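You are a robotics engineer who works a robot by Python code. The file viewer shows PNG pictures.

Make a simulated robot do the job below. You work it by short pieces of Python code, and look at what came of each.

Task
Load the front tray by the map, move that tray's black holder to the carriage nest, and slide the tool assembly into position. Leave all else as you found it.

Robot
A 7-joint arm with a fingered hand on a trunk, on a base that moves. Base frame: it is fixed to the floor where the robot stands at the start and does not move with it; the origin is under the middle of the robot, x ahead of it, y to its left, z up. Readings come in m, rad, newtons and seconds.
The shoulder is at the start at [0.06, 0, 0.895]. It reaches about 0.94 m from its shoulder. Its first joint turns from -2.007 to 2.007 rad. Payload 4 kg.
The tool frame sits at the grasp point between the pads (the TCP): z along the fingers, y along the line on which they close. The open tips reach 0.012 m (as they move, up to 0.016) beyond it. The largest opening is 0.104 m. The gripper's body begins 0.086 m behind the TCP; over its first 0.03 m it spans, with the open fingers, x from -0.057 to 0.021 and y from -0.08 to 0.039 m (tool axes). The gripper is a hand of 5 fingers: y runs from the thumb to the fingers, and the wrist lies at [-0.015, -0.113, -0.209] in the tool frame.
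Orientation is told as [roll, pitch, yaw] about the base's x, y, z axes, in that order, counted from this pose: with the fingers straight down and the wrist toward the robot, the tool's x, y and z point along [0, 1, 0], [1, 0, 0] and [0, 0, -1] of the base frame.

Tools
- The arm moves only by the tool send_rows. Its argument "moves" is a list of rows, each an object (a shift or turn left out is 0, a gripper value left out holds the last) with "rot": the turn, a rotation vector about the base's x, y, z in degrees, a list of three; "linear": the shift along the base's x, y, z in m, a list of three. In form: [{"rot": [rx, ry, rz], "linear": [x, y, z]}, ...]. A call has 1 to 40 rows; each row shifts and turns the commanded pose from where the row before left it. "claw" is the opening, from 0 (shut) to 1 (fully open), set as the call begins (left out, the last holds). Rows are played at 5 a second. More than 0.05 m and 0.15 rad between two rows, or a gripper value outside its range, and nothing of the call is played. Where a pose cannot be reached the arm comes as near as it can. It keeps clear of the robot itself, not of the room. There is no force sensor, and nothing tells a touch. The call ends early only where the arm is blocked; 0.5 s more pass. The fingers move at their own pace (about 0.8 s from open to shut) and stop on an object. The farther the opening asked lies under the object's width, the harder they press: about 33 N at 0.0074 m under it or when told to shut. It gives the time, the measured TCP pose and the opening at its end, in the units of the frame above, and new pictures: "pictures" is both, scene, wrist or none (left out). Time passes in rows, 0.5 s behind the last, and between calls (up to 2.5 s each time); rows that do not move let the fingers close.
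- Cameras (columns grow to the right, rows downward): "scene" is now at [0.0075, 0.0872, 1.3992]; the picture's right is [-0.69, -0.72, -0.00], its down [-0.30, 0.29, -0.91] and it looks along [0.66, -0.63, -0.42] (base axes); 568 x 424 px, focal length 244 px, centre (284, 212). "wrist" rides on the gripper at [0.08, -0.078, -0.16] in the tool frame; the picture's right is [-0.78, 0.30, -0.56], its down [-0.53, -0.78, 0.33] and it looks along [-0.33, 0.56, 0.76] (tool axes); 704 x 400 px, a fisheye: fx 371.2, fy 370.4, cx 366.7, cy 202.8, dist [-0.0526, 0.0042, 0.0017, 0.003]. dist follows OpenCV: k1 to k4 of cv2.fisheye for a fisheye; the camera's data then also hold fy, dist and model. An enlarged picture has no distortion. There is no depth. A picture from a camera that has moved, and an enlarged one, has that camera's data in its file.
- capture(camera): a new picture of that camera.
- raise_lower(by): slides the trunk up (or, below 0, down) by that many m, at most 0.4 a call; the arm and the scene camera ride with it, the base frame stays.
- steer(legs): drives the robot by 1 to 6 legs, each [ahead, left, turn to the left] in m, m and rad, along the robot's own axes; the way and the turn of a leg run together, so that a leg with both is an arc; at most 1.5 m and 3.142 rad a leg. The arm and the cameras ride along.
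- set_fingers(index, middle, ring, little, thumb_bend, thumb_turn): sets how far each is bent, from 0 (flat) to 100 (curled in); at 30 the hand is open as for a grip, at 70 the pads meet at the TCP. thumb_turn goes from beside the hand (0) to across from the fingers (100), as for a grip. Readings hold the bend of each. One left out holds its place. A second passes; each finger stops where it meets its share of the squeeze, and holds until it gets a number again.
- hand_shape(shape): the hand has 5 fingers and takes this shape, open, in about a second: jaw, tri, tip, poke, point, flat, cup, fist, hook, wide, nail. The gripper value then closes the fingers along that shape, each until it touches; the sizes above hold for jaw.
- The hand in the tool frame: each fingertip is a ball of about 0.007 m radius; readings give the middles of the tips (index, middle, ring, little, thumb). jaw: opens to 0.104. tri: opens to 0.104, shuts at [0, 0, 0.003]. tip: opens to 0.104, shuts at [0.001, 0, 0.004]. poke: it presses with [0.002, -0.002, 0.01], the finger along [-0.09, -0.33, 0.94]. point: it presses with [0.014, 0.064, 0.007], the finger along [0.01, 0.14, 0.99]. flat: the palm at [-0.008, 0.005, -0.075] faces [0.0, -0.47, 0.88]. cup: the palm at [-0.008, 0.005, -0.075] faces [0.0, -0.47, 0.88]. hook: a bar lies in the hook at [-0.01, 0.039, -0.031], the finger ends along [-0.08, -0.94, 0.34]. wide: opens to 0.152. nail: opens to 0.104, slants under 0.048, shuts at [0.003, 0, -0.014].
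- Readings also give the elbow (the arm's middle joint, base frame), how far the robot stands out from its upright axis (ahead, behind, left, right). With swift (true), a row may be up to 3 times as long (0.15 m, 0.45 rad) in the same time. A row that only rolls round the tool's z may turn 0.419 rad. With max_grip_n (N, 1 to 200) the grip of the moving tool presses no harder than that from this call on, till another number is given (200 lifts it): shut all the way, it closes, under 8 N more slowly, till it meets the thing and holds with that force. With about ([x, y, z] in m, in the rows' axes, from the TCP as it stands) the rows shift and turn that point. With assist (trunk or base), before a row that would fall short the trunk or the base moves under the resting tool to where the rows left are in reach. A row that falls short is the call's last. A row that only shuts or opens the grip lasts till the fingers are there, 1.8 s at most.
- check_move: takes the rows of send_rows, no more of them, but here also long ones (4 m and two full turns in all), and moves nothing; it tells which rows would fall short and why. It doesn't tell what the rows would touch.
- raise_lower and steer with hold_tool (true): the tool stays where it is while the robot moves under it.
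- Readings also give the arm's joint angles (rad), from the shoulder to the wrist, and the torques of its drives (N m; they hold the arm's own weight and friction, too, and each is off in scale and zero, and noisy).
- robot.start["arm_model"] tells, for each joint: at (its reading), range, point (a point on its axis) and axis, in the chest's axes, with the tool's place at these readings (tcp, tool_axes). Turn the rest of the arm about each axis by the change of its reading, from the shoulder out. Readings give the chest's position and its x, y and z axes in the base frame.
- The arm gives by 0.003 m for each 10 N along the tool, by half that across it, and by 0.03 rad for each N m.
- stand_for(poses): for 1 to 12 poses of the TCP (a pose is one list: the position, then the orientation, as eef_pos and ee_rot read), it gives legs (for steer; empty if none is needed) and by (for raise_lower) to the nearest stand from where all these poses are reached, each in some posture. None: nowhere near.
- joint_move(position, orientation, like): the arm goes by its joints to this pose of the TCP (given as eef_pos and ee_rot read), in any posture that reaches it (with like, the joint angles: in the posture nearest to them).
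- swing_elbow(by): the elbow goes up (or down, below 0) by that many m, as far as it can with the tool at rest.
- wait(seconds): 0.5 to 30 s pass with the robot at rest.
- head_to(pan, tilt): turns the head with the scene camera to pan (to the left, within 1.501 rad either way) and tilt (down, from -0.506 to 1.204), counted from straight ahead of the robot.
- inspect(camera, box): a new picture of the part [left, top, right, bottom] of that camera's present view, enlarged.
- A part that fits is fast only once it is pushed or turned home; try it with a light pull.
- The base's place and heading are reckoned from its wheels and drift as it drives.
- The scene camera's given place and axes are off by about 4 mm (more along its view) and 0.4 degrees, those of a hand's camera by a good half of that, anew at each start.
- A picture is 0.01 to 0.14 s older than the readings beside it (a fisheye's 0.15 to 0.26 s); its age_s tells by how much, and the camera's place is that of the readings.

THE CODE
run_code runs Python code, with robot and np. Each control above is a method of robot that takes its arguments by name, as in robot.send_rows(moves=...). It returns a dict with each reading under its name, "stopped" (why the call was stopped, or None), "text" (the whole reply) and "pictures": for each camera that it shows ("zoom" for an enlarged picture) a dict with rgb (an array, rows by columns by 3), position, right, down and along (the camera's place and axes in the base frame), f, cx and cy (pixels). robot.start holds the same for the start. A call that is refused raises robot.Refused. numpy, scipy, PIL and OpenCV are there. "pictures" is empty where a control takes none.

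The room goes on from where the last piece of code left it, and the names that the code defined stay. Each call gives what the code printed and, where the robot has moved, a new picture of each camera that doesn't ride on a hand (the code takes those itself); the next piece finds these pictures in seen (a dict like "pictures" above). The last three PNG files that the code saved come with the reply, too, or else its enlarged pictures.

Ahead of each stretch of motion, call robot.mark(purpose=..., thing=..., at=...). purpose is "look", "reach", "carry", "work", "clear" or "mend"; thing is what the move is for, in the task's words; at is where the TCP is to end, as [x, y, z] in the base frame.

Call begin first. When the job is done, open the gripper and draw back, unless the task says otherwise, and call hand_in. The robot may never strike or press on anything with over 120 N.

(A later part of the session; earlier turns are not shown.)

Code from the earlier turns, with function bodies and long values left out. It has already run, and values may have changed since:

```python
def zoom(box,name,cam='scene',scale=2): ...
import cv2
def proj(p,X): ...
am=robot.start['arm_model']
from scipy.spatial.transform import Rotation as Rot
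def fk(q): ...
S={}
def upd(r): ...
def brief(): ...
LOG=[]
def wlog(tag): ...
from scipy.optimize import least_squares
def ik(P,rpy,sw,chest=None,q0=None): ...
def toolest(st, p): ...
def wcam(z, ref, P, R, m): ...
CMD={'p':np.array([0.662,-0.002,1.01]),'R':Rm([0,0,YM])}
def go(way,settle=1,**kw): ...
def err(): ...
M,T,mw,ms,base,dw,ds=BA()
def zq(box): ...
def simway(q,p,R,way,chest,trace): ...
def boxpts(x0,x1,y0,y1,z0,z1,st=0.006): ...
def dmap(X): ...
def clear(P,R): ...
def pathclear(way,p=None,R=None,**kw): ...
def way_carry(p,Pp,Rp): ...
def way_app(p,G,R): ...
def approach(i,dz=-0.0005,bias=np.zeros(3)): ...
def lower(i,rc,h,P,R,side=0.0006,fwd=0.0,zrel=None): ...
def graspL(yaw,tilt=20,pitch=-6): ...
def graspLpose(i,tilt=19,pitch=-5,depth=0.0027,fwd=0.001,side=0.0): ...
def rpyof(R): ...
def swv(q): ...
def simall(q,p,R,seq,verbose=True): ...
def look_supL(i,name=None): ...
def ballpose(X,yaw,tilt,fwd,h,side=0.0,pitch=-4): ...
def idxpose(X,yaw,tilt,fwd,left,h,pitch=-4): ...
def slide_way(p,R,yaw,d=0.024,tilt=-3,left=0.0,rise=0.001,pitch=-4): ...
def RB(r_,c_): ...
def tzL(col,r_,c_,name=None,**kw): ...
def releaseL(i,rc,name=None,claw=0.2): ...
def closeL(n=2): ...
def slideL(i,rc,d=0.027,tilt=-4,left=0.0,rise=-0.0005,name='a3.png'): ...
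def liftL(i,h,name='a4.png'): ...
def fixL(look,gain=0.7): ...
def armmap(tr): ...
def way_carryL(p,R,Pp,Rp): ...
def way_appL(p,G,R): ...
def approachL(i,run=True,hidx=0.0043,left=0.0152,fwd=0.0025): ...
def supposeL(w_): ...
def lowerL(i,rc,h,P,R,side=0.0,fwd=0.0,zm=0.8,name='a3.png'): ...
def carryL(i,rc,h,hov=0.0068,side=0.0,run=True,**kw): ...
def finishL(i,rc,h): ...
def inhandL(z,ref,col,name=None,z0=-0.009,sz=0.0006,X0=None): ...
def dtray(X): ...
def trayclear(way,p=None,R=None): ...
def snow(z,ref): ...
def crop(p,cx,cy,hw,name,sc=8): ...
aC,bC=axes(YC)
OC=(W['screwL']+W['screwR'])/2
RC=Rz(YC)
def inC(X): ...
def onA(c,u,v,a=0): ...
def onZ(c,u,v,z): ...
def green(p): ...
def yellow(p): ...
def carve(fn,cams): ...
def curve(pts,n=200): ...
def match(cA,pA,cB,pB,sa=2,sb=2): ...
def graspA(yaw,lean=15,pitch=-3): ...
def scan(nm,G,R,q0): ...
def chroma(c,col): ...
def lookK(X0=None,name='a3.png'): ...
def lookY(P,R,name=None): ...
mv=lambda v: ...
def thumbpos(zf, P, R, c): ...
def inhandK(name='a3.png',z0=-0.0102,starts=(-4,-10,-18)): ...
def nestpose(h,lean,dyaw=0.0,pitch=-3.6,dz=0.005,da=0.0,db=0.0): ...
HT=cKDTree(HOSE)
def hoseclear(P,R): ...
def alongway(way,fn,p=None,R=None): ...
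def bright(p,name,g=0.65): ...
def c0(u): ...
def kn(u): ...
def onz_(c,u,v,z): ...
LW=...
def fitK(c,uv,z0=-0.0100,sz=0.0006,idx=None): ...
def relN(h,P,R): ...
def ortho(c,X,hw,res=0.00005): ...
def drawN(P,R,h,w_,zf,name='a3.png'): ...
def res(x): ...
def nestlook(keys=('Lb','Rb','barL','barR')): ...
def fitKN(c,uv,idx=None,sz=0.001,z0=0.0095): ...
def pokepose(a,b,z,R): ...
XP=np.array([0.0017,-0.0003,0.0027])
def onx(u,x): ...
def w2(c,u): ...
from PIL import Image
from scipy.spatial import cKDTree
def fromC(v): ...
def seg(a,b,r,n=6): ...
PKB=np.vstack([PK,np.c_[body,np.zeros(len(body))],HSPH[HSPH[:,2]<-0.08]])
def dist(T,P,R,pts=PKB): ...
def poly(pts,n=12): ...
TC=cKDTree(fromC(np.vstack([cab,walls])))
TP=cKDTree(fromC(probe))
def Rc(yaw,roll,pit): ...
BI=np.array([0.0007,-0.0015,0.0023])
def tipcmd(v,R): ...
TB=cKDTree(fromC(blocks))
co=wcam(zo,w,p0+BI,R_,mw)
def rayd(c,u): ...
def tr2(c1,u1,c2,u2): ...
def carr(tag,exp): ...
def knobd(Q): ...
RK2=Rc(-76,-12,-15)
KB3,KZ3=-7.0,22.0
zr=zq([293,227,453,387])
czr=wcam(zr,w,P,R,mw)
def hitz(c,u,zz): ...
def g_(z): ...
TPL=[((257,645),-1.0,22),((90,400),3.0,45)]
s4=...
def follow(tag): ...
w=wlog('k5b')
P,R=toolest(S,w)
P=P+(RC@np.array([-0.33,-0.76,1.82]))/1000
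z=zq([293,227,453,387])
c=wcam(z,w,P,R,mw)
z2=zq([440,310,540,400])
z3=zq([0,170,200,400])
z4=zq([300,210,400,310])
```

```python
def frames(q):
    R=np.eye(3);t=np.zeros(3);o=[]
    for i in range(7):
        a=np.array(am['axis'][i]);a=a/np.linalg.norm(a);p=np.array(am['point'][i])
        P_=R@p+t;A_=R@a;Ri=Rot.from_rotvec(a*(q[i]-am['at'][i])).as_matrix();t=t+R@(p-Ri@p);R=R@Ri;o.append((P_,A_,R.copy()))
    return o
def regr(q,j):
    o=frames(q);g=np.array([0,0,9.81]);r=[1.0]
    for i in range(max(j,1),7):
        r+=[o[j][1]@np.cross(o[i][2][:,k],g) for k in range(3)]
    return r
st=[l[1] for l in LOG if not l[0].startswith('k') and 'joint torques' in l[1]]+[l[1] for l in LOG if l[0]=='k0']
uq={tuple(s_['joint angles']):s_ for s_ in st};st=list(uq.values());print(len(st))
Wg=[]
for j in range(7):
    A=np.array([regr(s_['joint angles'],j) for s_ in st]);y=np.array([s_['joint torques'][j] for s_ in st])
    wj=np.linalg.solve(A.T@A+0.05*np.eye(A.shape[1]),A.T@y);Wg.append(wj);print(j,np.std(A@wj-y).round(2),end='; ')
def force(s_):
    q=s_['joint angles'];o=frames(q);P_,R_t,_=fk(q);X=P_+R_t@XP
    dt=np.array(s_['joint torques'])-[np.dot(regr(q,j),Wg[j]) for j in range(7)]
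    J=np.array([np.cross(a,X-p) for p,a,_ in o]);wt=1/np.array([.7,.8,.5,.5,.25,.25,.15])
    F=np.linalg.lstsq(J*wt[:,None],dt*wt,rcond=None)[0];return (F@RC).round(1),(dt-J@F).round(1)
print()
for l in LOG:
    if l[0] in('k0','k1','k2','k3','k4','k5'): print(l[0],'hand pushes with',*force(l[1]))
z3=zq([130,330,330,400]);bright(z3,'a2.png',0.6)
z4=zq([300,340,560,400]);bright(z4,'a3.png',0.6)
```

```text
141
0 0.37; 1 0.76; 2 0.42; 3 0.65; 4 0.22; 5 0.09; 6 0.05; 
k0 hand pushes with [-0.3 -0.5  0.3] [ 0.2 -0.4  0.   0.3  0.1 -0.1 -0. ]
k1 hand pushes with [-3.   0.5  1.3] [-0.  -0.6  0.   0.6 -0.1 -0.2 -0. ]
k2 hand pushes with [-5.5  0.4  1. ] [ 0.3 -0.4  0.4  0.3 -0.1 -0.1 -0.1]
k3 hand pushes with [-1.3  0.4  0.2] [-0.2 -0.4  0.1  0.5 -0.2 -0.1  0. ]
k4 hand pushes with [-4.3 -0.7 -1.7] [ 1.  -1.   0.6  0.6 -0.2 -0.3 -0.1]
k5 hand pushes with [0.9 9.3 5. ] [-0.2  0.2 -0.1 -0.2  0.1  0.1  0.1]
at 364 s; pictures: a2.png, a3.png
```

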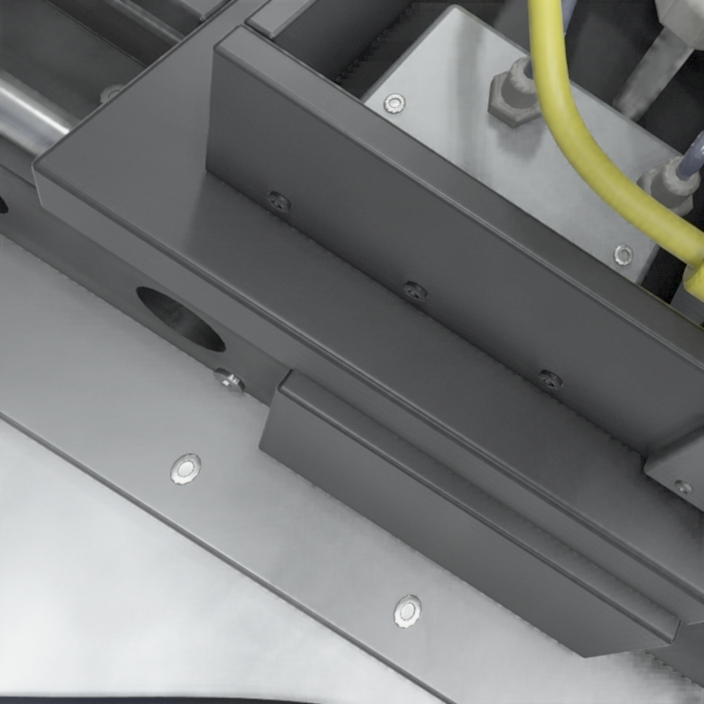

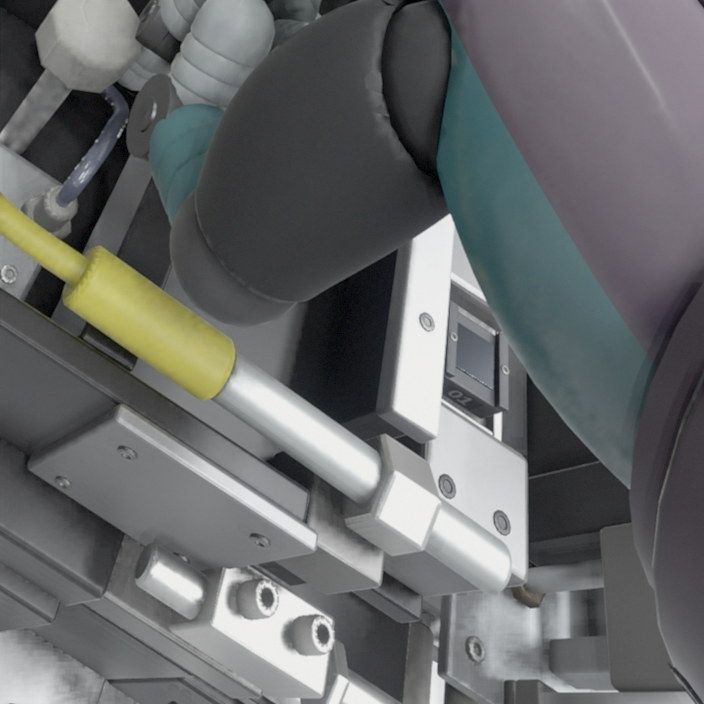

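```python
z5=zq([440,340,560,400]);bright(z5,'a1.png',0.6)
z6=zq([330,360,470,400]);bright(z6,'a2.png',0.6)
z7=zq([490,385,530,400]);bright(z7,'a3.png',0.6)
print([ (l[0]) for l in LOG][-60:])
import glob,os;print(sorted(glob.glob('*.png'),key=os.path.getmtime)[-10:],os.getcwd())
```

```text
['t', 't', 'r', 's', 'c', 't', 't', 'r', 's', 'c', 'c', 't', 't', 't', 'r', 's', 'c', 'c', 'c', 't', 't', 'r', 's', 'c', 'c', 't', 't', 'r', 't', 't', 't', 't', 't', 't', 'c', 't', 't', 't', 't', 't', 'c', 'c', 'n', 'n', 'n', 'n', 'n', 'n', 'n', 'n', 'n', 'k0', 'k1', 'k2', 'k3', 'k3b', 'k4', 'k4b', 'k5', 'k5b']
['s0.png', 'z3.png', 'z1.png', 'z2.png', 's.png', 'a5.png', 'a4.png', 'a1.png', 'a2.png', 'a3.png'] /workdir/runs/start0
at 364 s; pictures: a1.png, a2.png, a3.png
```

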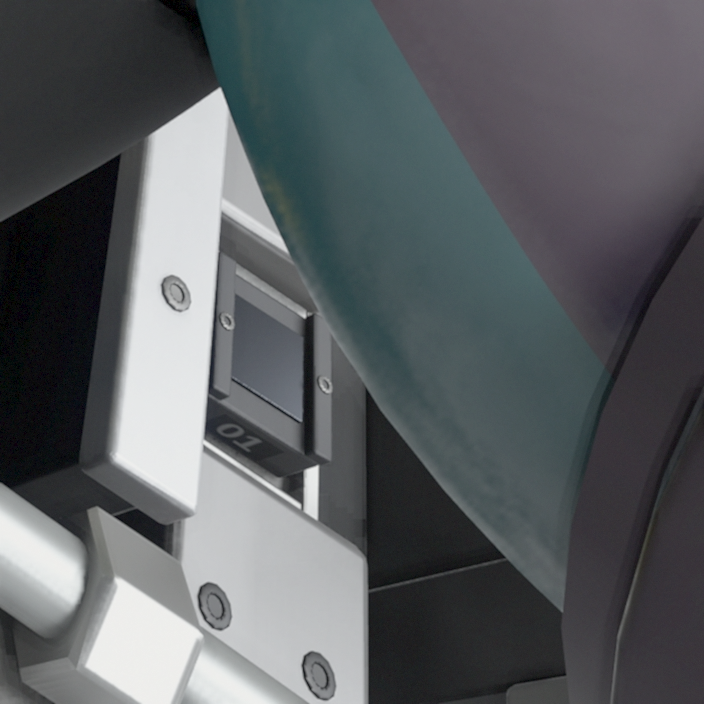

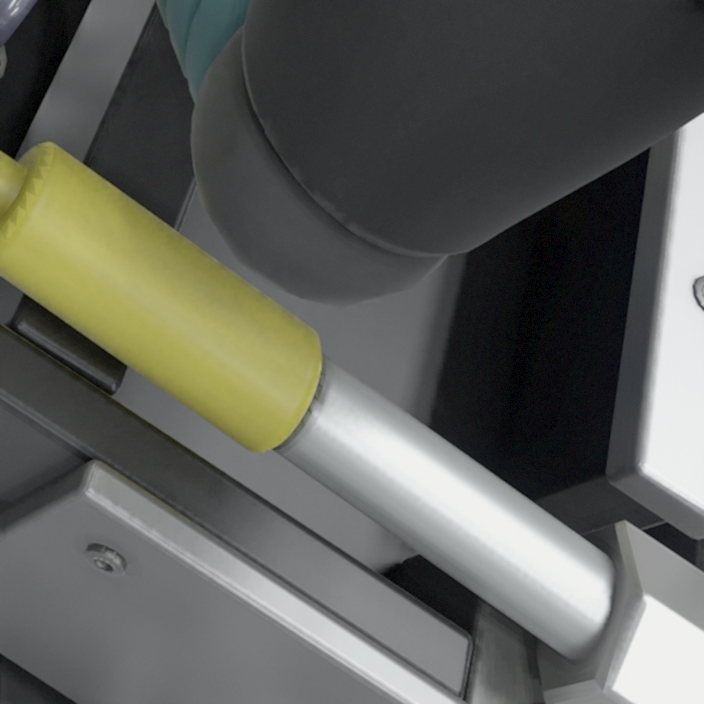

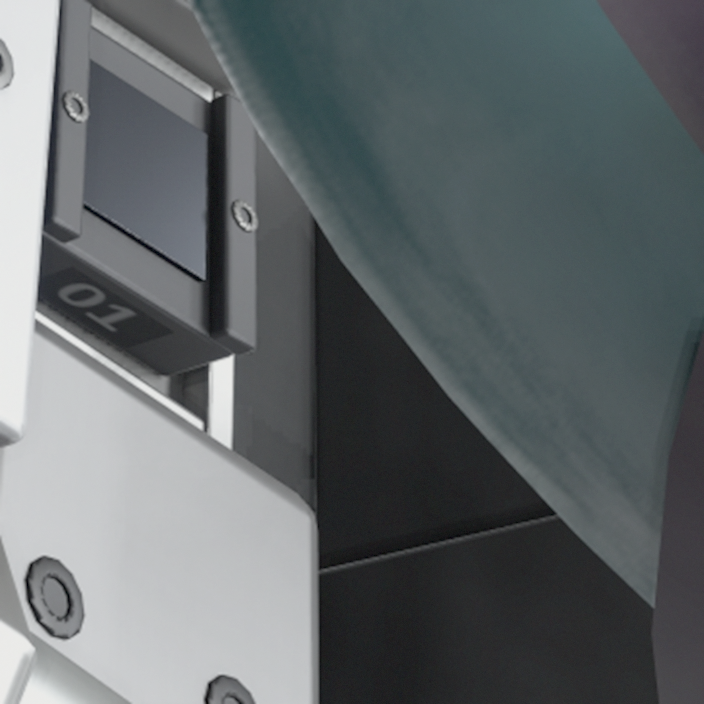

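```python
sC=206.3
c5=dict(c);c5['position']=c['position']+aC*sC/1000+bC*0.0019
def line3(c1,e1,c2,e2):
    n=np.cross(rayd(c2,e2[0]),rayd(c2,e2[1]));out=[]
    for u in e1:
        d=rayd(c1,u);t=(c2['position']-c1['position'])@n/(d@n);out.append(inC(c1['position']+t*d))
    return np.array(out)
print('rear edge',line3(co,[(660,343),(462,560)],c5,[(265,325),(125,610)]))
print('front edge',line3(co,[(697,362),(520,590)],c5,[(302,362),(243,480)]))
for zz in(18,20,22): print(zz,inC(hitz(co,(660,343),zz)),inC(hitz(co,(462,560),zz)),inC(hitz(c5,(265,325),zz)),inC(hitz(c5,(125,610),zz)))
# blue tube
print([inC(tr2(co,u1,c5,u2)[0]) for u1,u2 in(((453,517),(146,407)),((455,490),(160,380)),((560,445),(248,255)))])
# clearances with the fingertip behind the cross-bar
Pn=CMD['p']
for b_,z_ in((-14,14),(-16,13),(-18,13)):
    for s_ in(206,240):
        P_=fromC([111-s_,b_,z_])-RK2@XP;d=TC.query(P_+aC*s_/1000+PKB[:,:3]@RK2.T);dd=d[0]-PKB[:,3];j=10+dd[10:].argmin()
        print(b_,z_,s_,'car',round(dd[j]*1000,1),PKB[j]*1000,inC(TC.data[d[1][j]]),'hose',round(dist(HT,P_,RK2)*1000-4.5,1),'probe',round(dist(TP,P_,RK2)*1000),'map',round(clear(P_,RK2)*1000),'blocks',round(1000*dist(TB,P_+aC*s_/1000,RK2,PKB[10:]),1))
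print((RC.T@RK2@np.array([[1,11,-5.6],[2.5,22.6,-27]]-XP*1000).T).T)
```

```text
rear edge [[112.5 -49.4  10.7]
 [112.8  30.9   9.7]]
front edge [[102.7 -53.    5.9]
 [103.7  26.9  -4.2]]
18 [109.4 -43.4  18. ] [109.3  33.8  18. ] [114.2   8.6  18. ] [114.5  49.   18. ]
20 [108.6 -41.8  20. ] [108.4  34.5  20. ] [114.6  10.   20. ] [114.8  49.9  20. ]
22 [107.7 -40.2  22. ] [107.6  35.3  22. ] [115.   11.4  22. ] [115.2  50.8  22. ]
[array([121.6,  22. ,   8.1]), array([122.5,  19.4,  13.2]), array([117.9, -10.9,   1.5])]
-14 14 206 car 9.7 [  8. -25. -35.  13.] [100.   19.3  22. ] hose 23.9 probe 45 map 101 blocks 16.2
-14 14 240 car 9.7 [  8. -25. -35.  13.] [100.   19.3  22. ] hose 32.9 probe 14 map 114 blocks 16.2
-16 13 206 car 8.7 [  8. -25. -35.  13.] [100.  17.  22.] hose 21.9 probe 45 map 102 blocks 14.7
-16 13 240 car 8.7 [  8. -25. -35.  13.] [100.  17.  22.] hose 30.7 probe 14 map 115 blocks 14.7
-18 13 206 car 8.7 [  8. -25. -35.  13.] [100.   14.6  22. ] hose 20.2 probe 45 map 104 blocks 13.5
-18 13 240 car 8.7 [  8. -25. -35.  13.] [100.   14.6  22. ] hose 28.8 probe 14 map 117 blocks 13.5
[[ -0.716  -9.165  10.61 ]
 [ -2.603 -15.37   34.119]]
at 364 s; pictures: none, as the robot has not moved
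```

```python
sc_=robot.capture(camera='scene')['pictures']['scene'];print(sc_['position'],S['trunk travel left (down, up)'])
TG={'nest':(-191,1.6,12),'probe':(-229,5,61),'screw':(-182,79,-66),'dog':(-150,79,-66),'rod':(-250,70,-10),'knob':(-69,-5,34)}
TGw={k:fromC(v) for k,v in TG.items()};print({k:proj(sc_,v).round(0).tolist() for k,v in TGw.items()})
chn=np.array(S['chest position'])
def segd(A,B,C,D):
    t=np.linspace(0,1,40)[:,None];return cKDTree(A*(1-t)+B*t).query(C*(1-t)+D*t)[0].min()
def occl(q,P_,R_):
    pts=fk(q)[2]+chn;o={}
    for k,X in TGw.items():
        t=np.linspace(0,1,120)[:,None];L=cKDTree(sc_['position']*(1-t)+X*t)
        o[k]=round(1000*min(segd(sc_['position'],X,pts[1],pts[3])-0.055,segd(sc_['position'],X,pts[3],pts[5])-0.05,dist(L,P_,R_)))
    return o
print('now',occl(S['joint angles'],CMD['p'],CMD['R']))
HM=np.array([(335,275),(450,135),(505,140),(628,270),(704,262),(704,400),(515,400),(485,345),(400,380),(355,330)],np.int32)
def wsee(P_,R_):
    cc=wcam(w,w,P_,R_,mw);o={}
    for k,X in TGw.items():
        u=proj(cc,X);o[k]=(int(u[0]),int(u[1]),'ok' if (0<u[0]<704 and 0<u[1]<400 and cv2.pointPolygonTest(HM,(float(u[0]),float(u[1])),True)<-3) else '--')
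    return o
for tipv,o in(((-110,110,110),(-76,0,-10)),((-130,140,110),(-76,5,-5)),((-100,150,130),(-76,0,-10)),((-130,170,150),(-76,0,-10)),((-150,130,90),(-80,5,0)),((-80,180,160),(-70,0,-15))):
    R_=Rc(*o);way=[(tipcmd([-89,-14,24],RK2),RK2,0.003),(tipcmd([-90,-10,75],RK2),RK2,0.03),(tipcmd(tipv,R_),R_)]
    tr=[];q,_,_=simway(np.array(S['joint angles']),CMD['p'],CMD['R'],way,chn,tr)
    print(tipv,o,q.round(2),(fk(q)[2][3]+chn).round(2),'map',round(armmap(tr)*1000),round(1000*pathclear(way).min()),'\n  scene',occl(q,way[-1][0],R_),'\n  wrist',wsee(way[-1][0],R_))
```

```text
[0.29  0.204 1.532] [-0.623, 0.367]
{'nest': [505.0, 289.0], 'probe': [523.0, 288.0], 'screw': [457.0, 301.0], 'dog': [453.0, 291.0], 'rod': [482.0, 311.0], 'knob': [487.0, 250.0]}
now {'nest': -22, 'probe': -9, 'screw': -50, 'dog': -41, 'rod': -34, 'knob': -39}
(-110, 110, 110) (-76, 0, -10) [ 0.21  0.31 -0.21  1.42 -0.54  0.98  1.31] [0.42 0.03 1.38] map 87 79 
  scene {'nest': -45, 'probe': -48, 'screw': -22, 'dog': -16, 'rod': -40, 'knob': -40} 
  wrist {'nest': (436, 269, '--'), 'probe': (497, 279, '--'), 'screw': (355, 341, 'ok'), 'dog': (330, 323, 'ok'), 'rod': (439, 364, '--'), 'knob': (349, 169, 'ok')}
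(-130, 140, 110) (-76, 5, -5) [ 0.22  0.29 -0.17  1.41 -0.46  1.11  1.24] [0.42 0.03 1.38] map 88 54 
  scene {'nest': -42, 'probe': -53, 'screw': -17, 'dog': -13, 'rod': -35, 'knob': -37} 
  wrist {'nest': (434, 222, '--'), 'probe': (493, 236, '--'), 'screw': (351, 288, '--'), 'dog': (328, 268, 'ok'), 'rod': (431, 316, '--'), 'knob': (357, 119, 'ok')}
(-100, 150, 130) (-76, 0, -10) [ 0.13  0.31 -0.2   1.37 -0.56  1.08  1.36] [0.42 0.03 1.38] map 87 55 
  scene {'nest': -48, 'probe': -46, 'screw': -27, 'dog': -23, 'rod': -45, 'knob': -45} 
  wrist {'nest': (446, 253, '--'), 'probe': (500, 260, '--'), 'screw': (372, 320, '--'), 'dog': (350, 303, '--'), 'rod': (449, 339, '--'), 'knob': (369, 163, 'ok')}
(-130, 170, 150) (-76, 0, -10) [ 0.08  0.21 -0.2   1.44 -0.58  1.13  1.39] [0.39 0.04 1.39] map 88 61 
  scene {'nest': -41, 'probe': -42, 'screw': -14, 'dog': -8, 'rod': -29, 'knob': -40} 
  wrist {'nest': (422, 230, '--'), 'probe': (473, 236, '--'), 'screw': (353, 295, '--'), 'dog': (332, 278, 'ok'), 'rod': (426, 313, '--'), 'knob': (348, 144, 'ok')}
(-150, 130, 90) (-80, 5, 0) [ 0.22  0.32 -0.2   1.41 -0.47  1.18  1.26] [0.43 0.03 1.37] map 88 55 
  scene {'nest': -47, 'probe': -45, 'screw': -23, 'dog': -16, 'rod': -41, 'knob': -41} 
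  wrist {'nest': (415, 195, '--'), 'probe': (479, 211, '--'), 'screw': (326, 267, 'ok'), 'dog': (301, 246, 'ok'), 'rod': (412, 296, '--'), 'knob': (332, 83, 'ok')}
(-80, 180, 160) (-70, 0, -15) [ 0.09  0.27 -0.18  1.36 -0.58  1.02  1.36] [0.41 0.04 1.38] map 88 65 
  scene {'nest': -46, 'probe': -43, 'screw': -25, 'dog': -19, 'rod': -41, 'knob': -43} 
  wrist {'nest': (469, 277, '--'), 'probe': (517, 283, '--'), 'screw': (400, 338, '--'), 'dog': (380, 321, '--'), 'rod': (470, 355, 'ok'), 'knob': (402, 195, '--')}
at 364 s; pictures: none, as the robot has not moved
```

```python
R_=Rc(-78,-6,-10)
way=[(tipcmd([-89,-15,23.5],RK2),RK2,0.003),(tipcmd([-90,-13,52],RK2),RK2,0.015),(tipcmd([-100,40,85],R_),R_)]
print(wsee(way[-1][0],R_))
o=alongway(way,lambda p,R:np.r_[inC(p+BI+R@XP),1000*dist(TC,p+BI+aC*sC/1000,R,PKB[10:]),1000*dist(HT,p+BI,R)-4.5,1000*dist(TP,p+BI,R),1000*clear(p+BI,R)]);print(o.round(1))
assert o[:,3:].min()>5
robot.mark(purpose='clear',thing='tool assembly',at=way[-1][0].round(4).tolist())
go(way,settle=1,v0=0.004,acc=0.005,v1=0.004,vmax=0.025)
brief();print(force(S),err())
w=wlog('k6');Image.fromarray(np.clip((w['rgb']/255.)**0.65*255,0,255).astype('uint8')).resize((1408,800),Image.LANCZOS).save('a1.png')
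```

```text
{'nest': (425, 331, '--'), 'probe': (499, 341, '--'), 'screw': (335, 413, '--'), 'dog': (304, 396, 'ok'), 'rod': (434, 434, '--'), 'knob': (314, 222, 'ok')}
[[ -84.5  -10.5   23.1   17.7   26.    56.8  100.4]
 [ -89.6  -13.9   39.    32.8   29.2   58.   113.6]
 [ -93.5    5.6   63.6   51.3   55.1   74.6  126.3]
 [ -97.2   25.2   75.8   65.2   76.9   82.7  129.9]
 [ -99.4   36.7   82.9   75.    89.8   84.5  130.6]
 [-100.    40.    85.    77.9   93.5   85.3  131. ]]
t 365.8 pos [0.8084, -0.3039, 1.0996] rot [0.148, -0.134, -1.502] gap 0.0 q [0.264, 0.424, -0.281, 1.375, -0.599, 0.876, 1.33] elbow [0.4582, 0.0126, 1.3588]
(array([-0.6,  0.6,  1. ]), array([ 0.5,  0.1,  0.2, -0.1,  0. ,  0. , -0. ])) (array([ 0.003, -0.002,  0.002]), array([ 0.003,  0.003, -0.001]))
at 366 s; pictures: scene, a1.png
```

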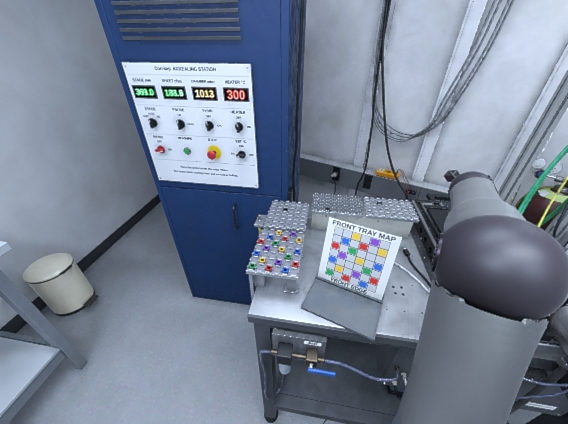

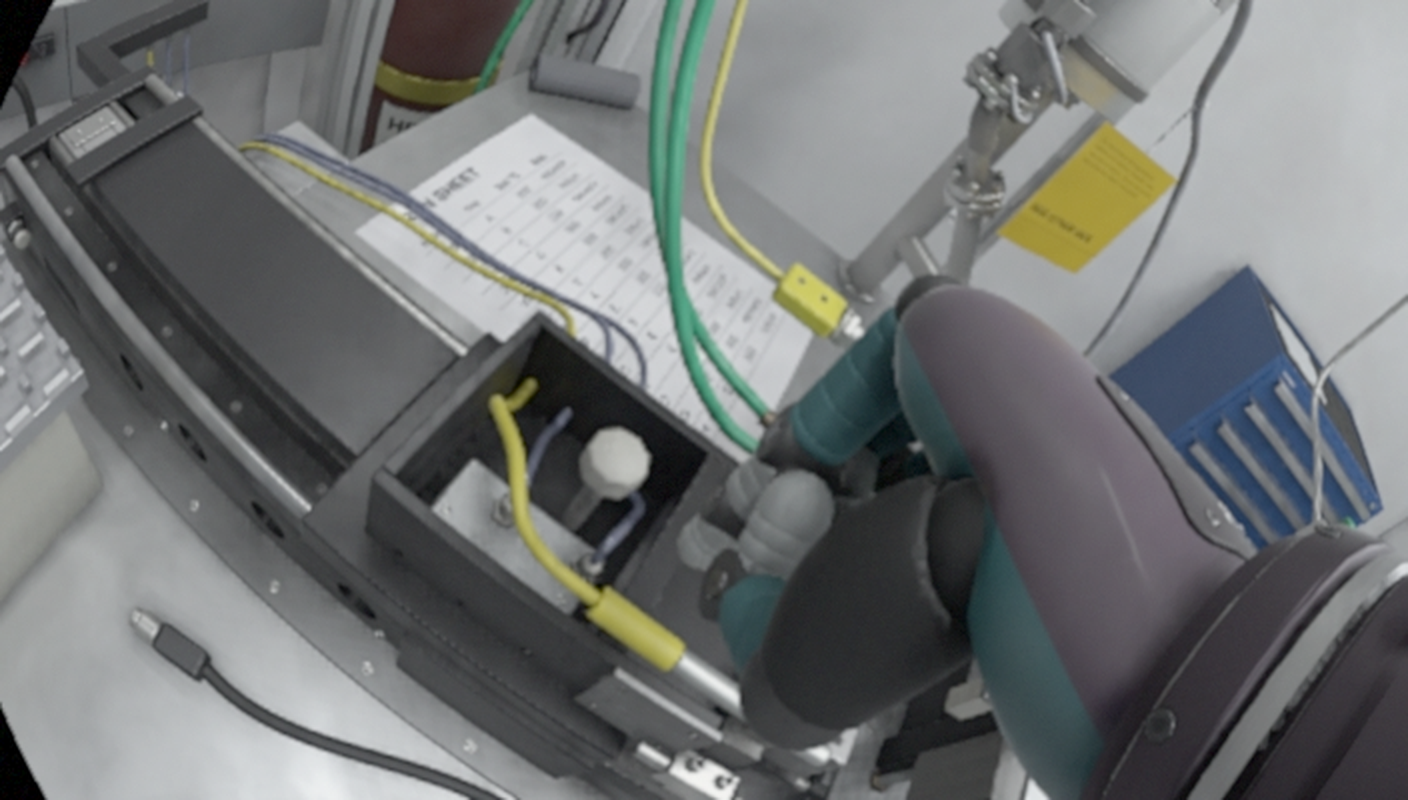

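```python
P,R=toolest(S,w)
z1=zq([420,300,520,400]);bright(z1,'a1.png',0.55);c61=wcam(z1,w,P,R,mw)
z2=zq([260,260,400,400]);bright(z2,'a2.png',0.5);c62=wcam(z2,w,P,R,mw)
for X in([158.1,22.3,8],[121.4,22.2,8.5]): print(proj(c62,fromC(np.array(X)-[206.3,0,0])))
print(S['joint angles'],S['elbow'])
for sw in(0,-0.4,-0.7,-1.0,-1.3,0.4,0.8):
    q,E=ik(S['eef_pos'],S['ee_rot'],sw);print(sw,q.round(2),E.round(3),round(1000*armmap([q])),occl(q,CMD['p'],CMD['R']))
```

```text
[ 88.918 -32.071]
[262.894  92.339]
[0.264, 0.424, -0.281, 1.375, -0.599, 0.876, 1.33] [0.4582, 0.0126, 1.3588]
0 [ 0.47  0.42  0.    1.36 -0.75  0.93  1.41] [ 0.447 -0.015  1.362] 135 {'nest': -37, 'probe': -48, 'screw': -8, 'dog': -1, 'rod': -29, 'knob': -23}
-0.4 [-0.05  0.52 -0.77  1.36 -0.25  0.81  1.12] [0.493 0.059 1.346] 135 {'nest': 9, 'probe': 21, 'screw': -25, 'dog': -30, 'rod': -6, 'knob': -5}
-0.7 [-0.24  0.68 -1.16  1.36  0.17  0.8   0.86] [0.532 0.102 1.315] 134 {'nest': 67, 'probe': 81, 'screw': 27, 'dog': 24, 'rod': 47, 'knob': 13}
-1.0 [-0.31  0.86 -1.45  1.36  0.56  0.87  0.62] [0.571 0.131 1.271] 126 {'nest': 98, 'probe': 93, 'screw': 70, 'dog': 69, 'rod': 90, 'knob': 13}
-1.3 [-0.31  1.05 -1.68  1.36  0.9   1.    0.45] [0.608 0.143 1.218] 113 {'nest': 98, 'probe': 93, 'screw': 101, 'dog': 89, 'rod': 121, 'knob': 13}
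0.4 [ 0.98  0.52  0.78  1.36 -1.15  1.14  1.58] [ 0.416 -0.095  1.346] 135 {'nest': 25, 'probe': 9, 'screw': 56, 'dog': 64, 'rod': 33, 'knob': 10}
0.8 [ 1.2   0.74  1.27  1.36 -1.48  1.38  1.64] [ 0.404 -0.169  1.302] 135 {'nest': 37, 'probe': 19, 'screw': 99, 'dog': 97, 'rod': 75, 'knob': 13}
at 366 s; pictures: a1.png, a2.png
```

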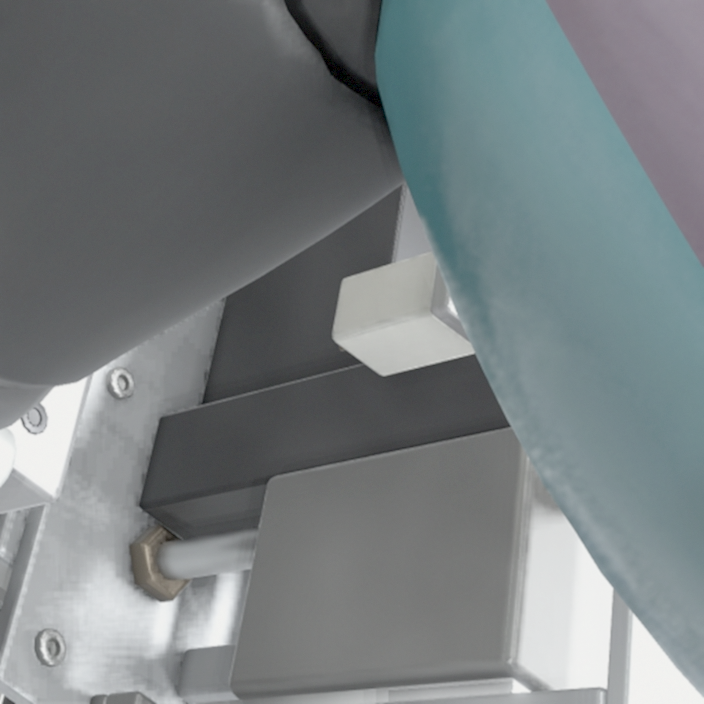

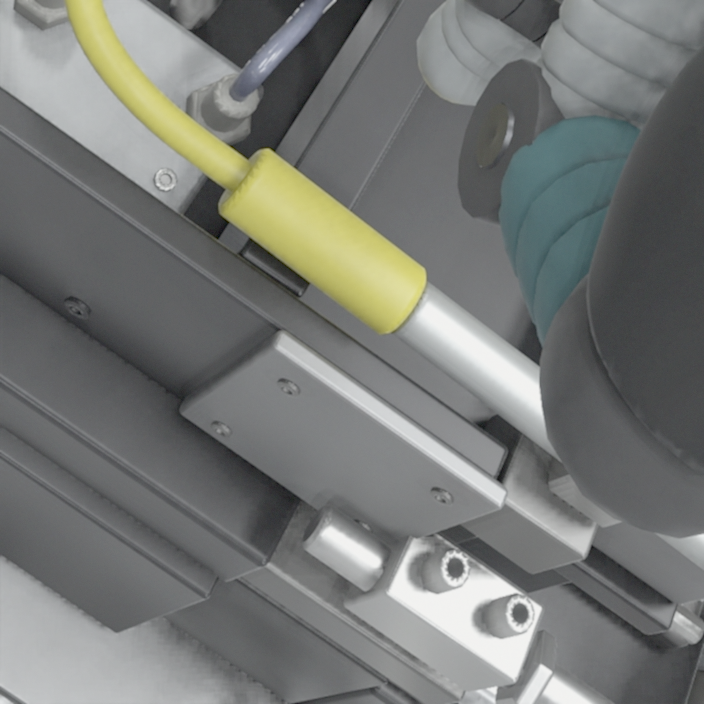

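```python
def hitb(c,u,bb):
    d=rayd(c,u);t=(bb/1000-(c['position']-OC)@bC)/(d@bC);return c['position']+t*d
print('cam',inC(c61['position']))
for nm,u in(('head bottom rear-left',(333,340)),('head bottom rear-right',(343,280)),('head bottom front-left',(383,375)),('head top rear-left',(433,312)),('pin',(341,349))):
    print(nm,[inC(hitb(c61,u,bb)).tolist() for bb in(-6,2,10)])
print('block corner',inC(hitz(c61,(55,500),18)),'block screw',inC(hitz(c61,(35,417),18)),{k:inC(v).tolist() for k,v in LW.items()})
print('fit2',inC(hitz(c62,(238,92),8.5)),'was',[121.4-206.3,22.2])
z3=zq([455,335,495,370]);bright(z3,'a1.png',0.55)
z4=zq([330,350,440,400]);bright(z4,'a2.png',0.55)
```

```text
cam [-63.7 148.6 247. ]
head bottom rear-left [[-242.3, -6.0, 14.2], [-233.1, 2.0, 26.2], [-223.8, 10.0, 38.3]]
head bottom rear-right [[-231.0, -6.0, 28.7], [-222.3, 2.0, 40.0], [-213.7, 10.0, 51.3]]
head bottom front-left [[-252.1, -6.0, 14.7], [-242.4, 2.0, 26.7], [-232.6, 10.0, 38.7]]
head top rear-left [[-241.8, -6.0, 35.9], [-232.6, 2.0, 46.8], [-223.4, 10.0, 57.7]]
pin [[-244.6, -6.0, 13.5], [-235.2, 2.0, 25.6], [-225.9, 10.0, 37.7]]
block corner [-200.9   43.4   18. ] block screw [-194.5   35.4   18. ] {'Lb': [22.3, 33.4, 18.0], 'Lf': [8.3, 33.5, 18.3], 'Rb': [22.3, -37.8, 18.0], 'barL': [38.5, 9.3, 28.1], 'barR': [38.4, -30.9, 28.0]}
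fit2 [-81.3  24.9   8.5] was [-84.9, 22.2]
at 366 s; pictures: a1.png, a2.png
```

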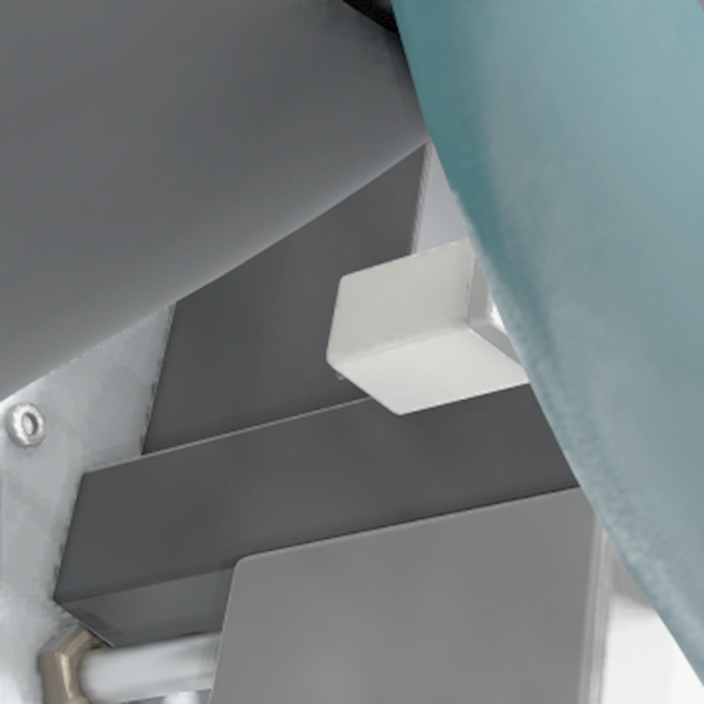

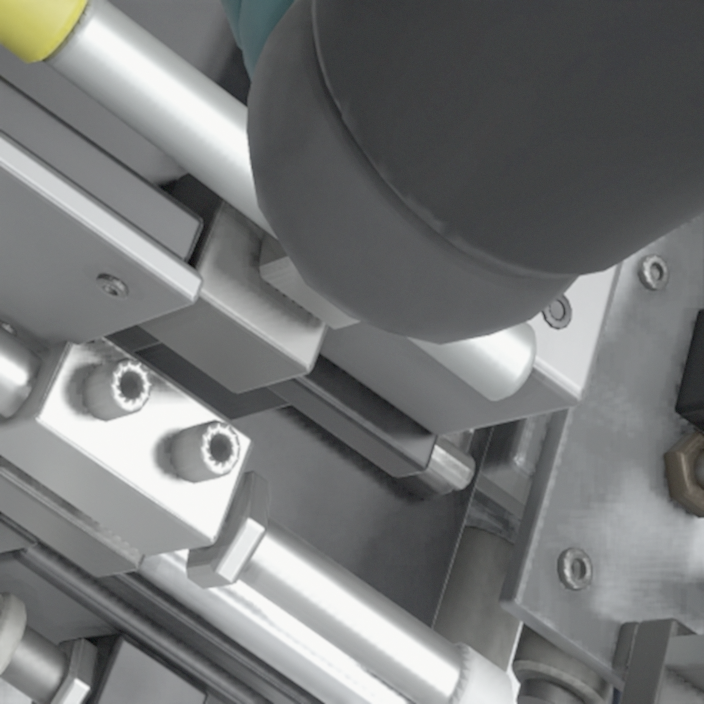

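```python
robot.mark(purpose='look',thing='tool assembly',at=np.round(CMD['p'],4).tolist())
r=upd(robot.swing_elbow(by=-0.06));brief();print(err())
zs1=zoom([435,245,545,345],'a1.png',scale=2)
```

```text
t 367.8 pos [0.8066, -0.3033, 1.0995] rot [0.15, -0.134, -1.502] gap 0.0 q [-0.283, 0.712, -1.251, 1.379, 0.265, 0.805, 0.794] elbow [0.538, 0.1129, 1.3087]
(array([ 0.001, -0.001,  0.002]), array([ 0.003,  0.001, -0.001]))
at 368 s; pictures: scene, a1.png
```

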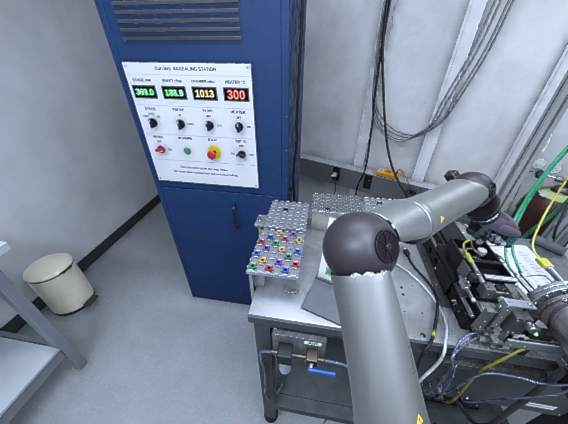

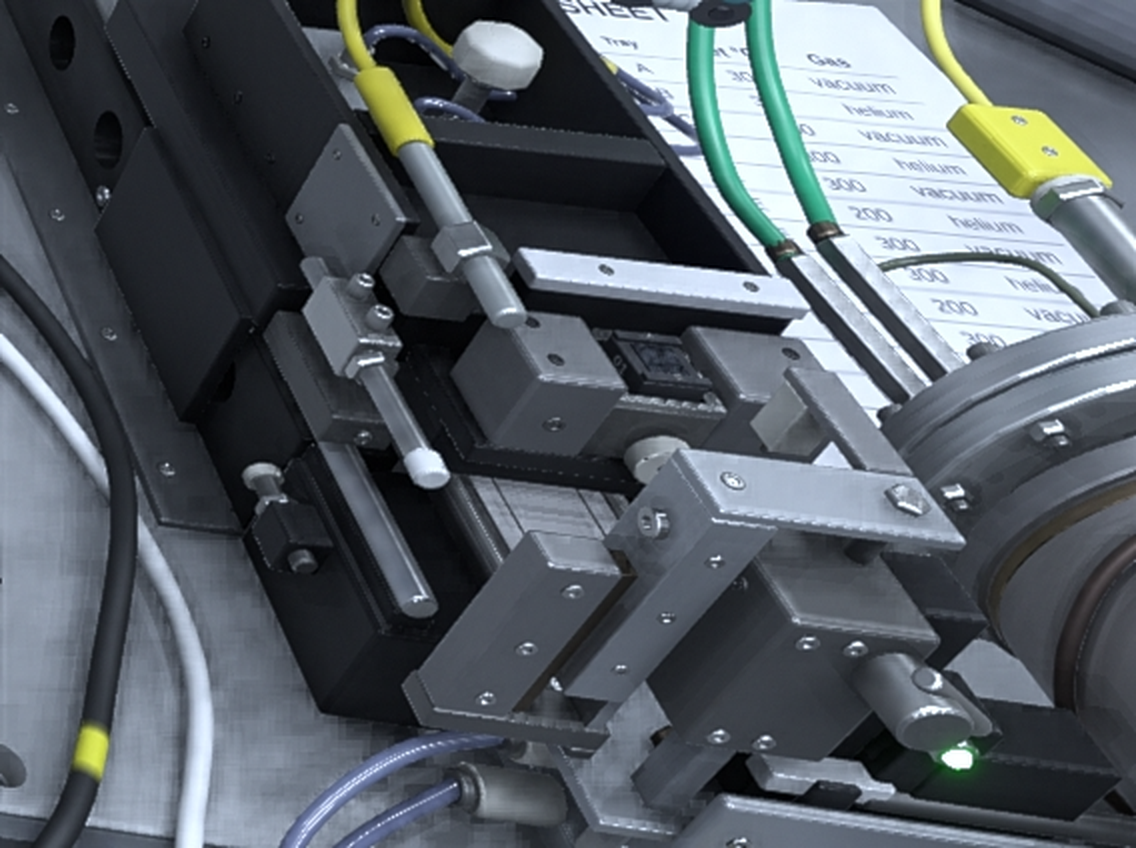

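```python
zs2=zoom([470,280,530,325],'a1.png',scale=2)
zs3=zoom([440,270,500,315],'a2.png',scale=2)
zs4=zoom([440,200,530,270],'a3.png',scale=2)
```

```text
at 368 s; pictures: a1.png, a2.png, a3.png
```

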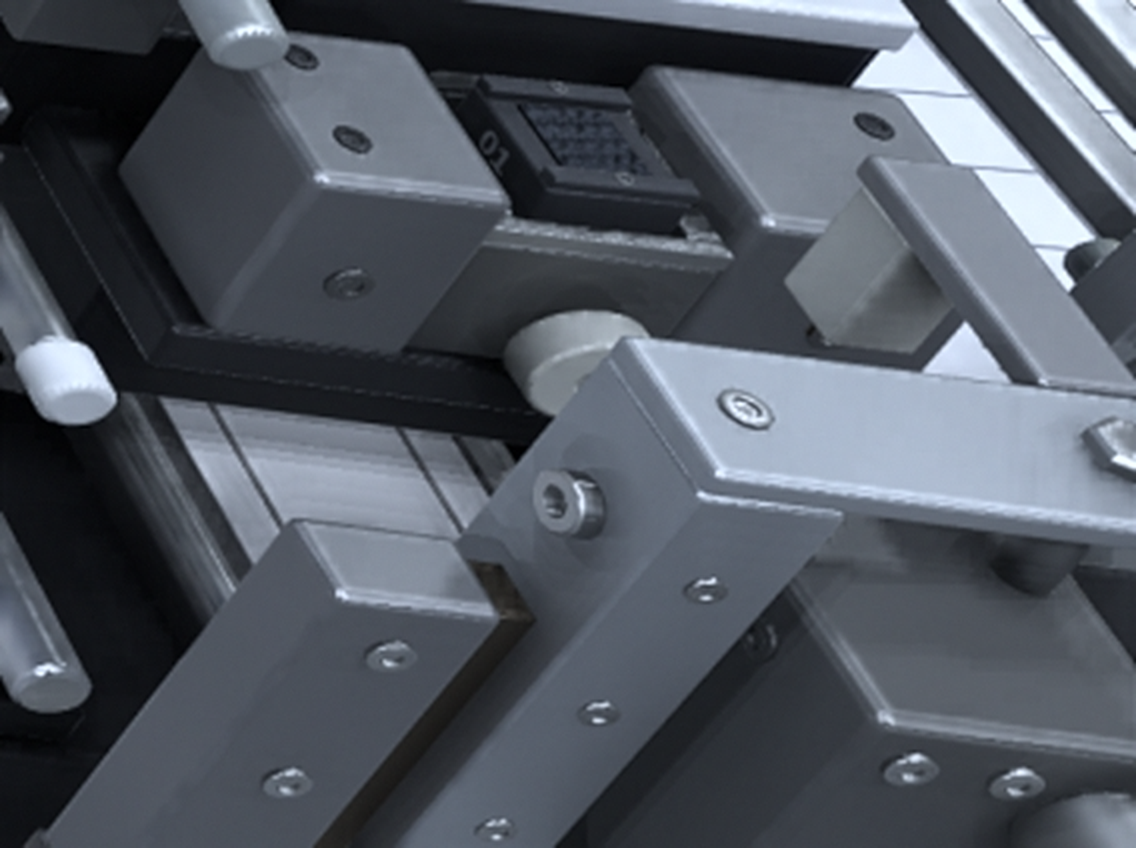

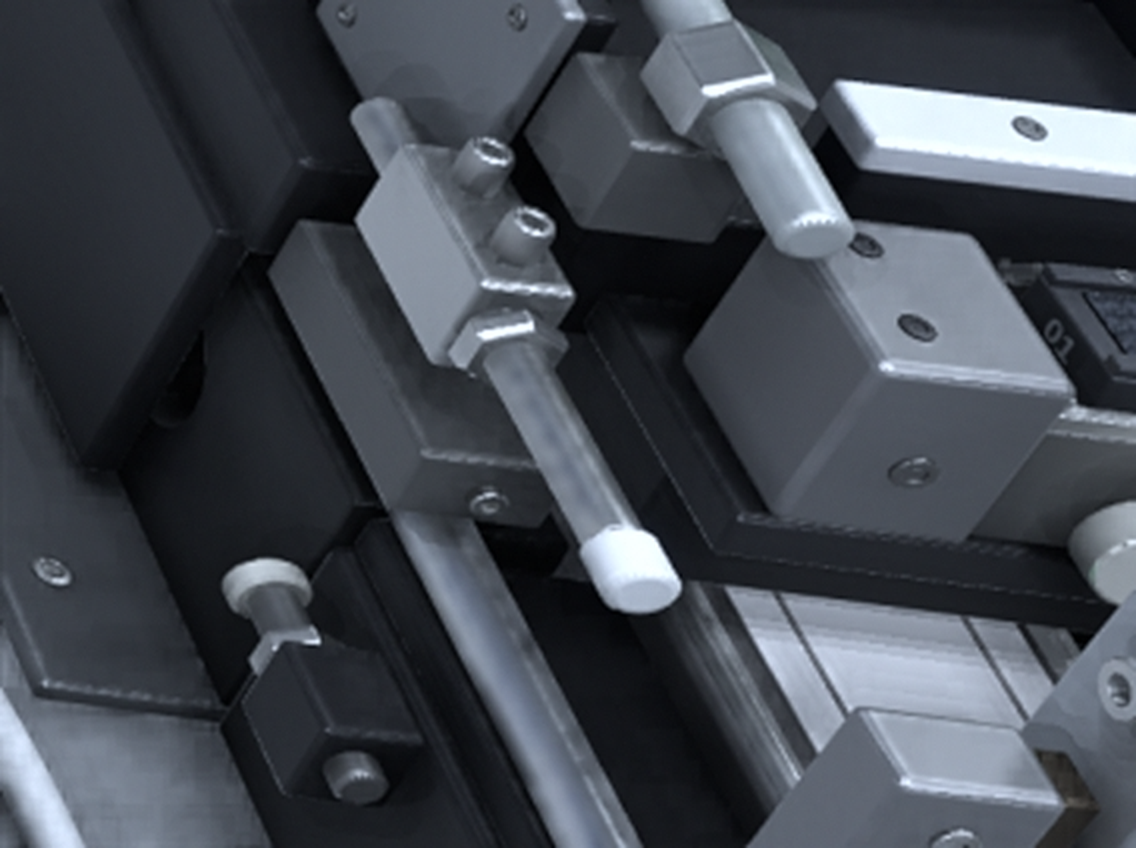

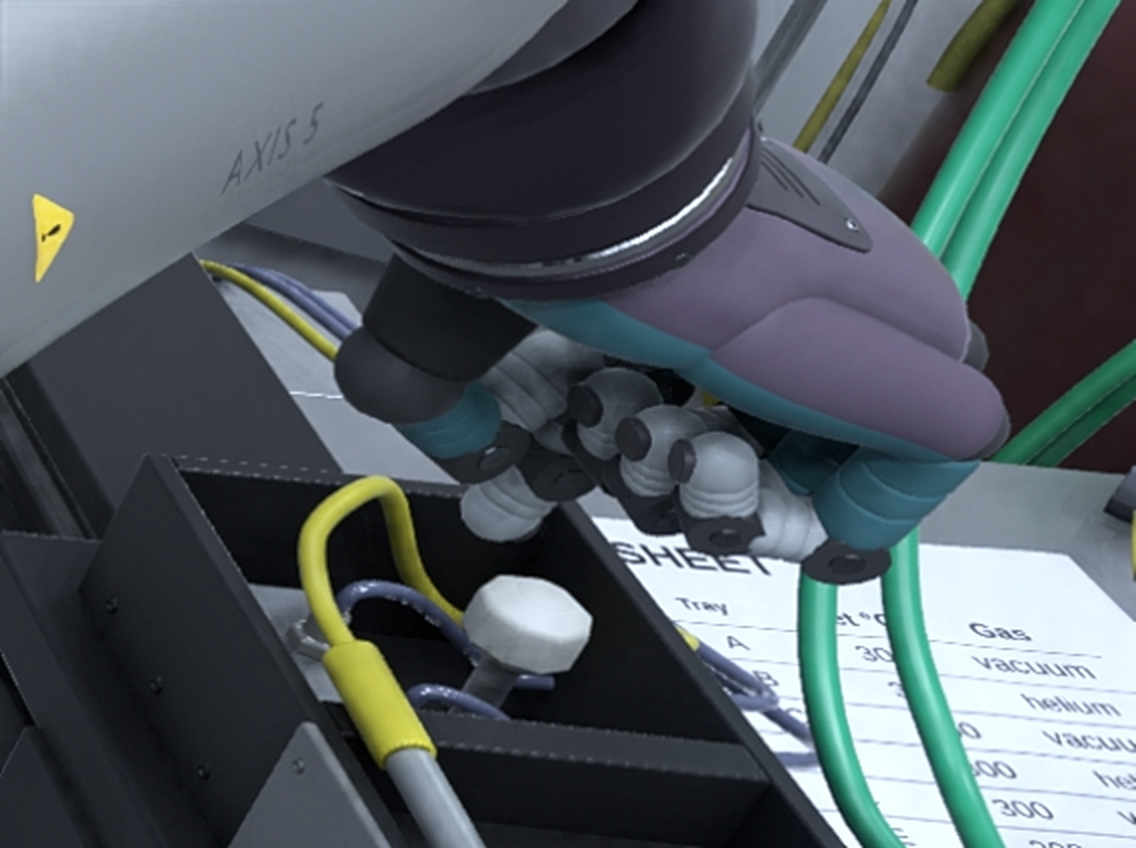

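```python
ref=robot.capture(camera='scene')['pictures']['scene']
cs1,cs2,cs3=[snow(z_,ref) for z_ in(zs1,zs2,zs3)]
def h2(u): return (u[0]/2-0.25,u[1]/2-0.25)
print('Lb',inC(hitz(cs2,h2((299,57)),18)),'Lf',inC(hitz(cs2,h2((352,139)),18.3)),'Rb',inC(hitz(cs2,h2((874,126)),18)),'barL',inC(hitz(cs1,h2((606,270)),28)),'barR',inC(hitz(cs1,h2((751,287)),28)))
w=wlog('k7');P,R=toolest(S,w)
z4=zq([330,350,440,400]);c4=wcam(z4,w,P,R,mw);z1=zq([420,300,520,400]);c1=wcam(z1,w,P,R,mw);z2=zq([260,260,400,400]);c2=wcam(z2,w,P,R,mw)
for nm,cw,uw,cs,us in(('Lf',c4,(556,311),cs2,(352,139)),('sock2',c4,(220,445),cs3,(533,227)),('buffer cap rear',c4,(462,675),cs3,(618,548)),('stop screw',c4,(2,628),cs3,(265,585)),('head rear-left bottom',c1,(333,340),cs2,(787,283)),('head front-left bottom',c1,(383,375),cs2,(828,343)),('dog top front',c2,(207,597),cs3,(218,232)),('dog bottom front',c2,(117,630),cs3,(85,468))):
    X,e=tr2(cw,uw,cs,h2(us));print(nm,inC(X),round(np.linalg.norm(e)*1000,1))
print('post top rear-left',[inC(hitb(cs3,h2((860,710)),bb)).tolist() for bb in(70,76,82)])
print('buffer tip',[inC(hitb(cs3,h2((645,590)),bb)).tolist() for bb in(64,68,72)])
bright(z4,'a1.png',0.55)
z5=zq([170,140,310,280]);bright(z5,'a2.png',0.5);c5b=wcam(z5,w,P,R,mw)
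```

```text
Lb [-180.3   33.    18. ] Lf [-194.5   33.2   18.3] Rb [-180.2  -38.2   18. ] barL [-164.1    8.9   28. ] barR [-164.1  -31.3   28. ]
Lf [-195.6   35.5   19.1] 2.5
sock2 [-168.8   65.1    1.9] 2.3
buffer cap rear [-214.    67.4  -10.7] 0.6
stop screw [-178.7   77.7  -69.6] 1.5
head rear-left bottom [-227.5    7.8   36.1] 2.4
head front-left bottom [-236.5    7.9   36.3] 1.9
dog top front [-133.    77.6  -44. ] 3.1
dog bottom front [-133.2   77.5 -101. ] 4.0
post top rear-left [[-259.1, 70.0, 17.5], [-265.2, 76.0, 24.9], [-271.3, 82.0, 32.3]]
buffer tip [[-217.8, 64.0, -14.0], [-222.2, 68.0, -8.8], [-226.6, 72.0, -3.7]]
at 368 s; pictures: a1.png, a2.png
```

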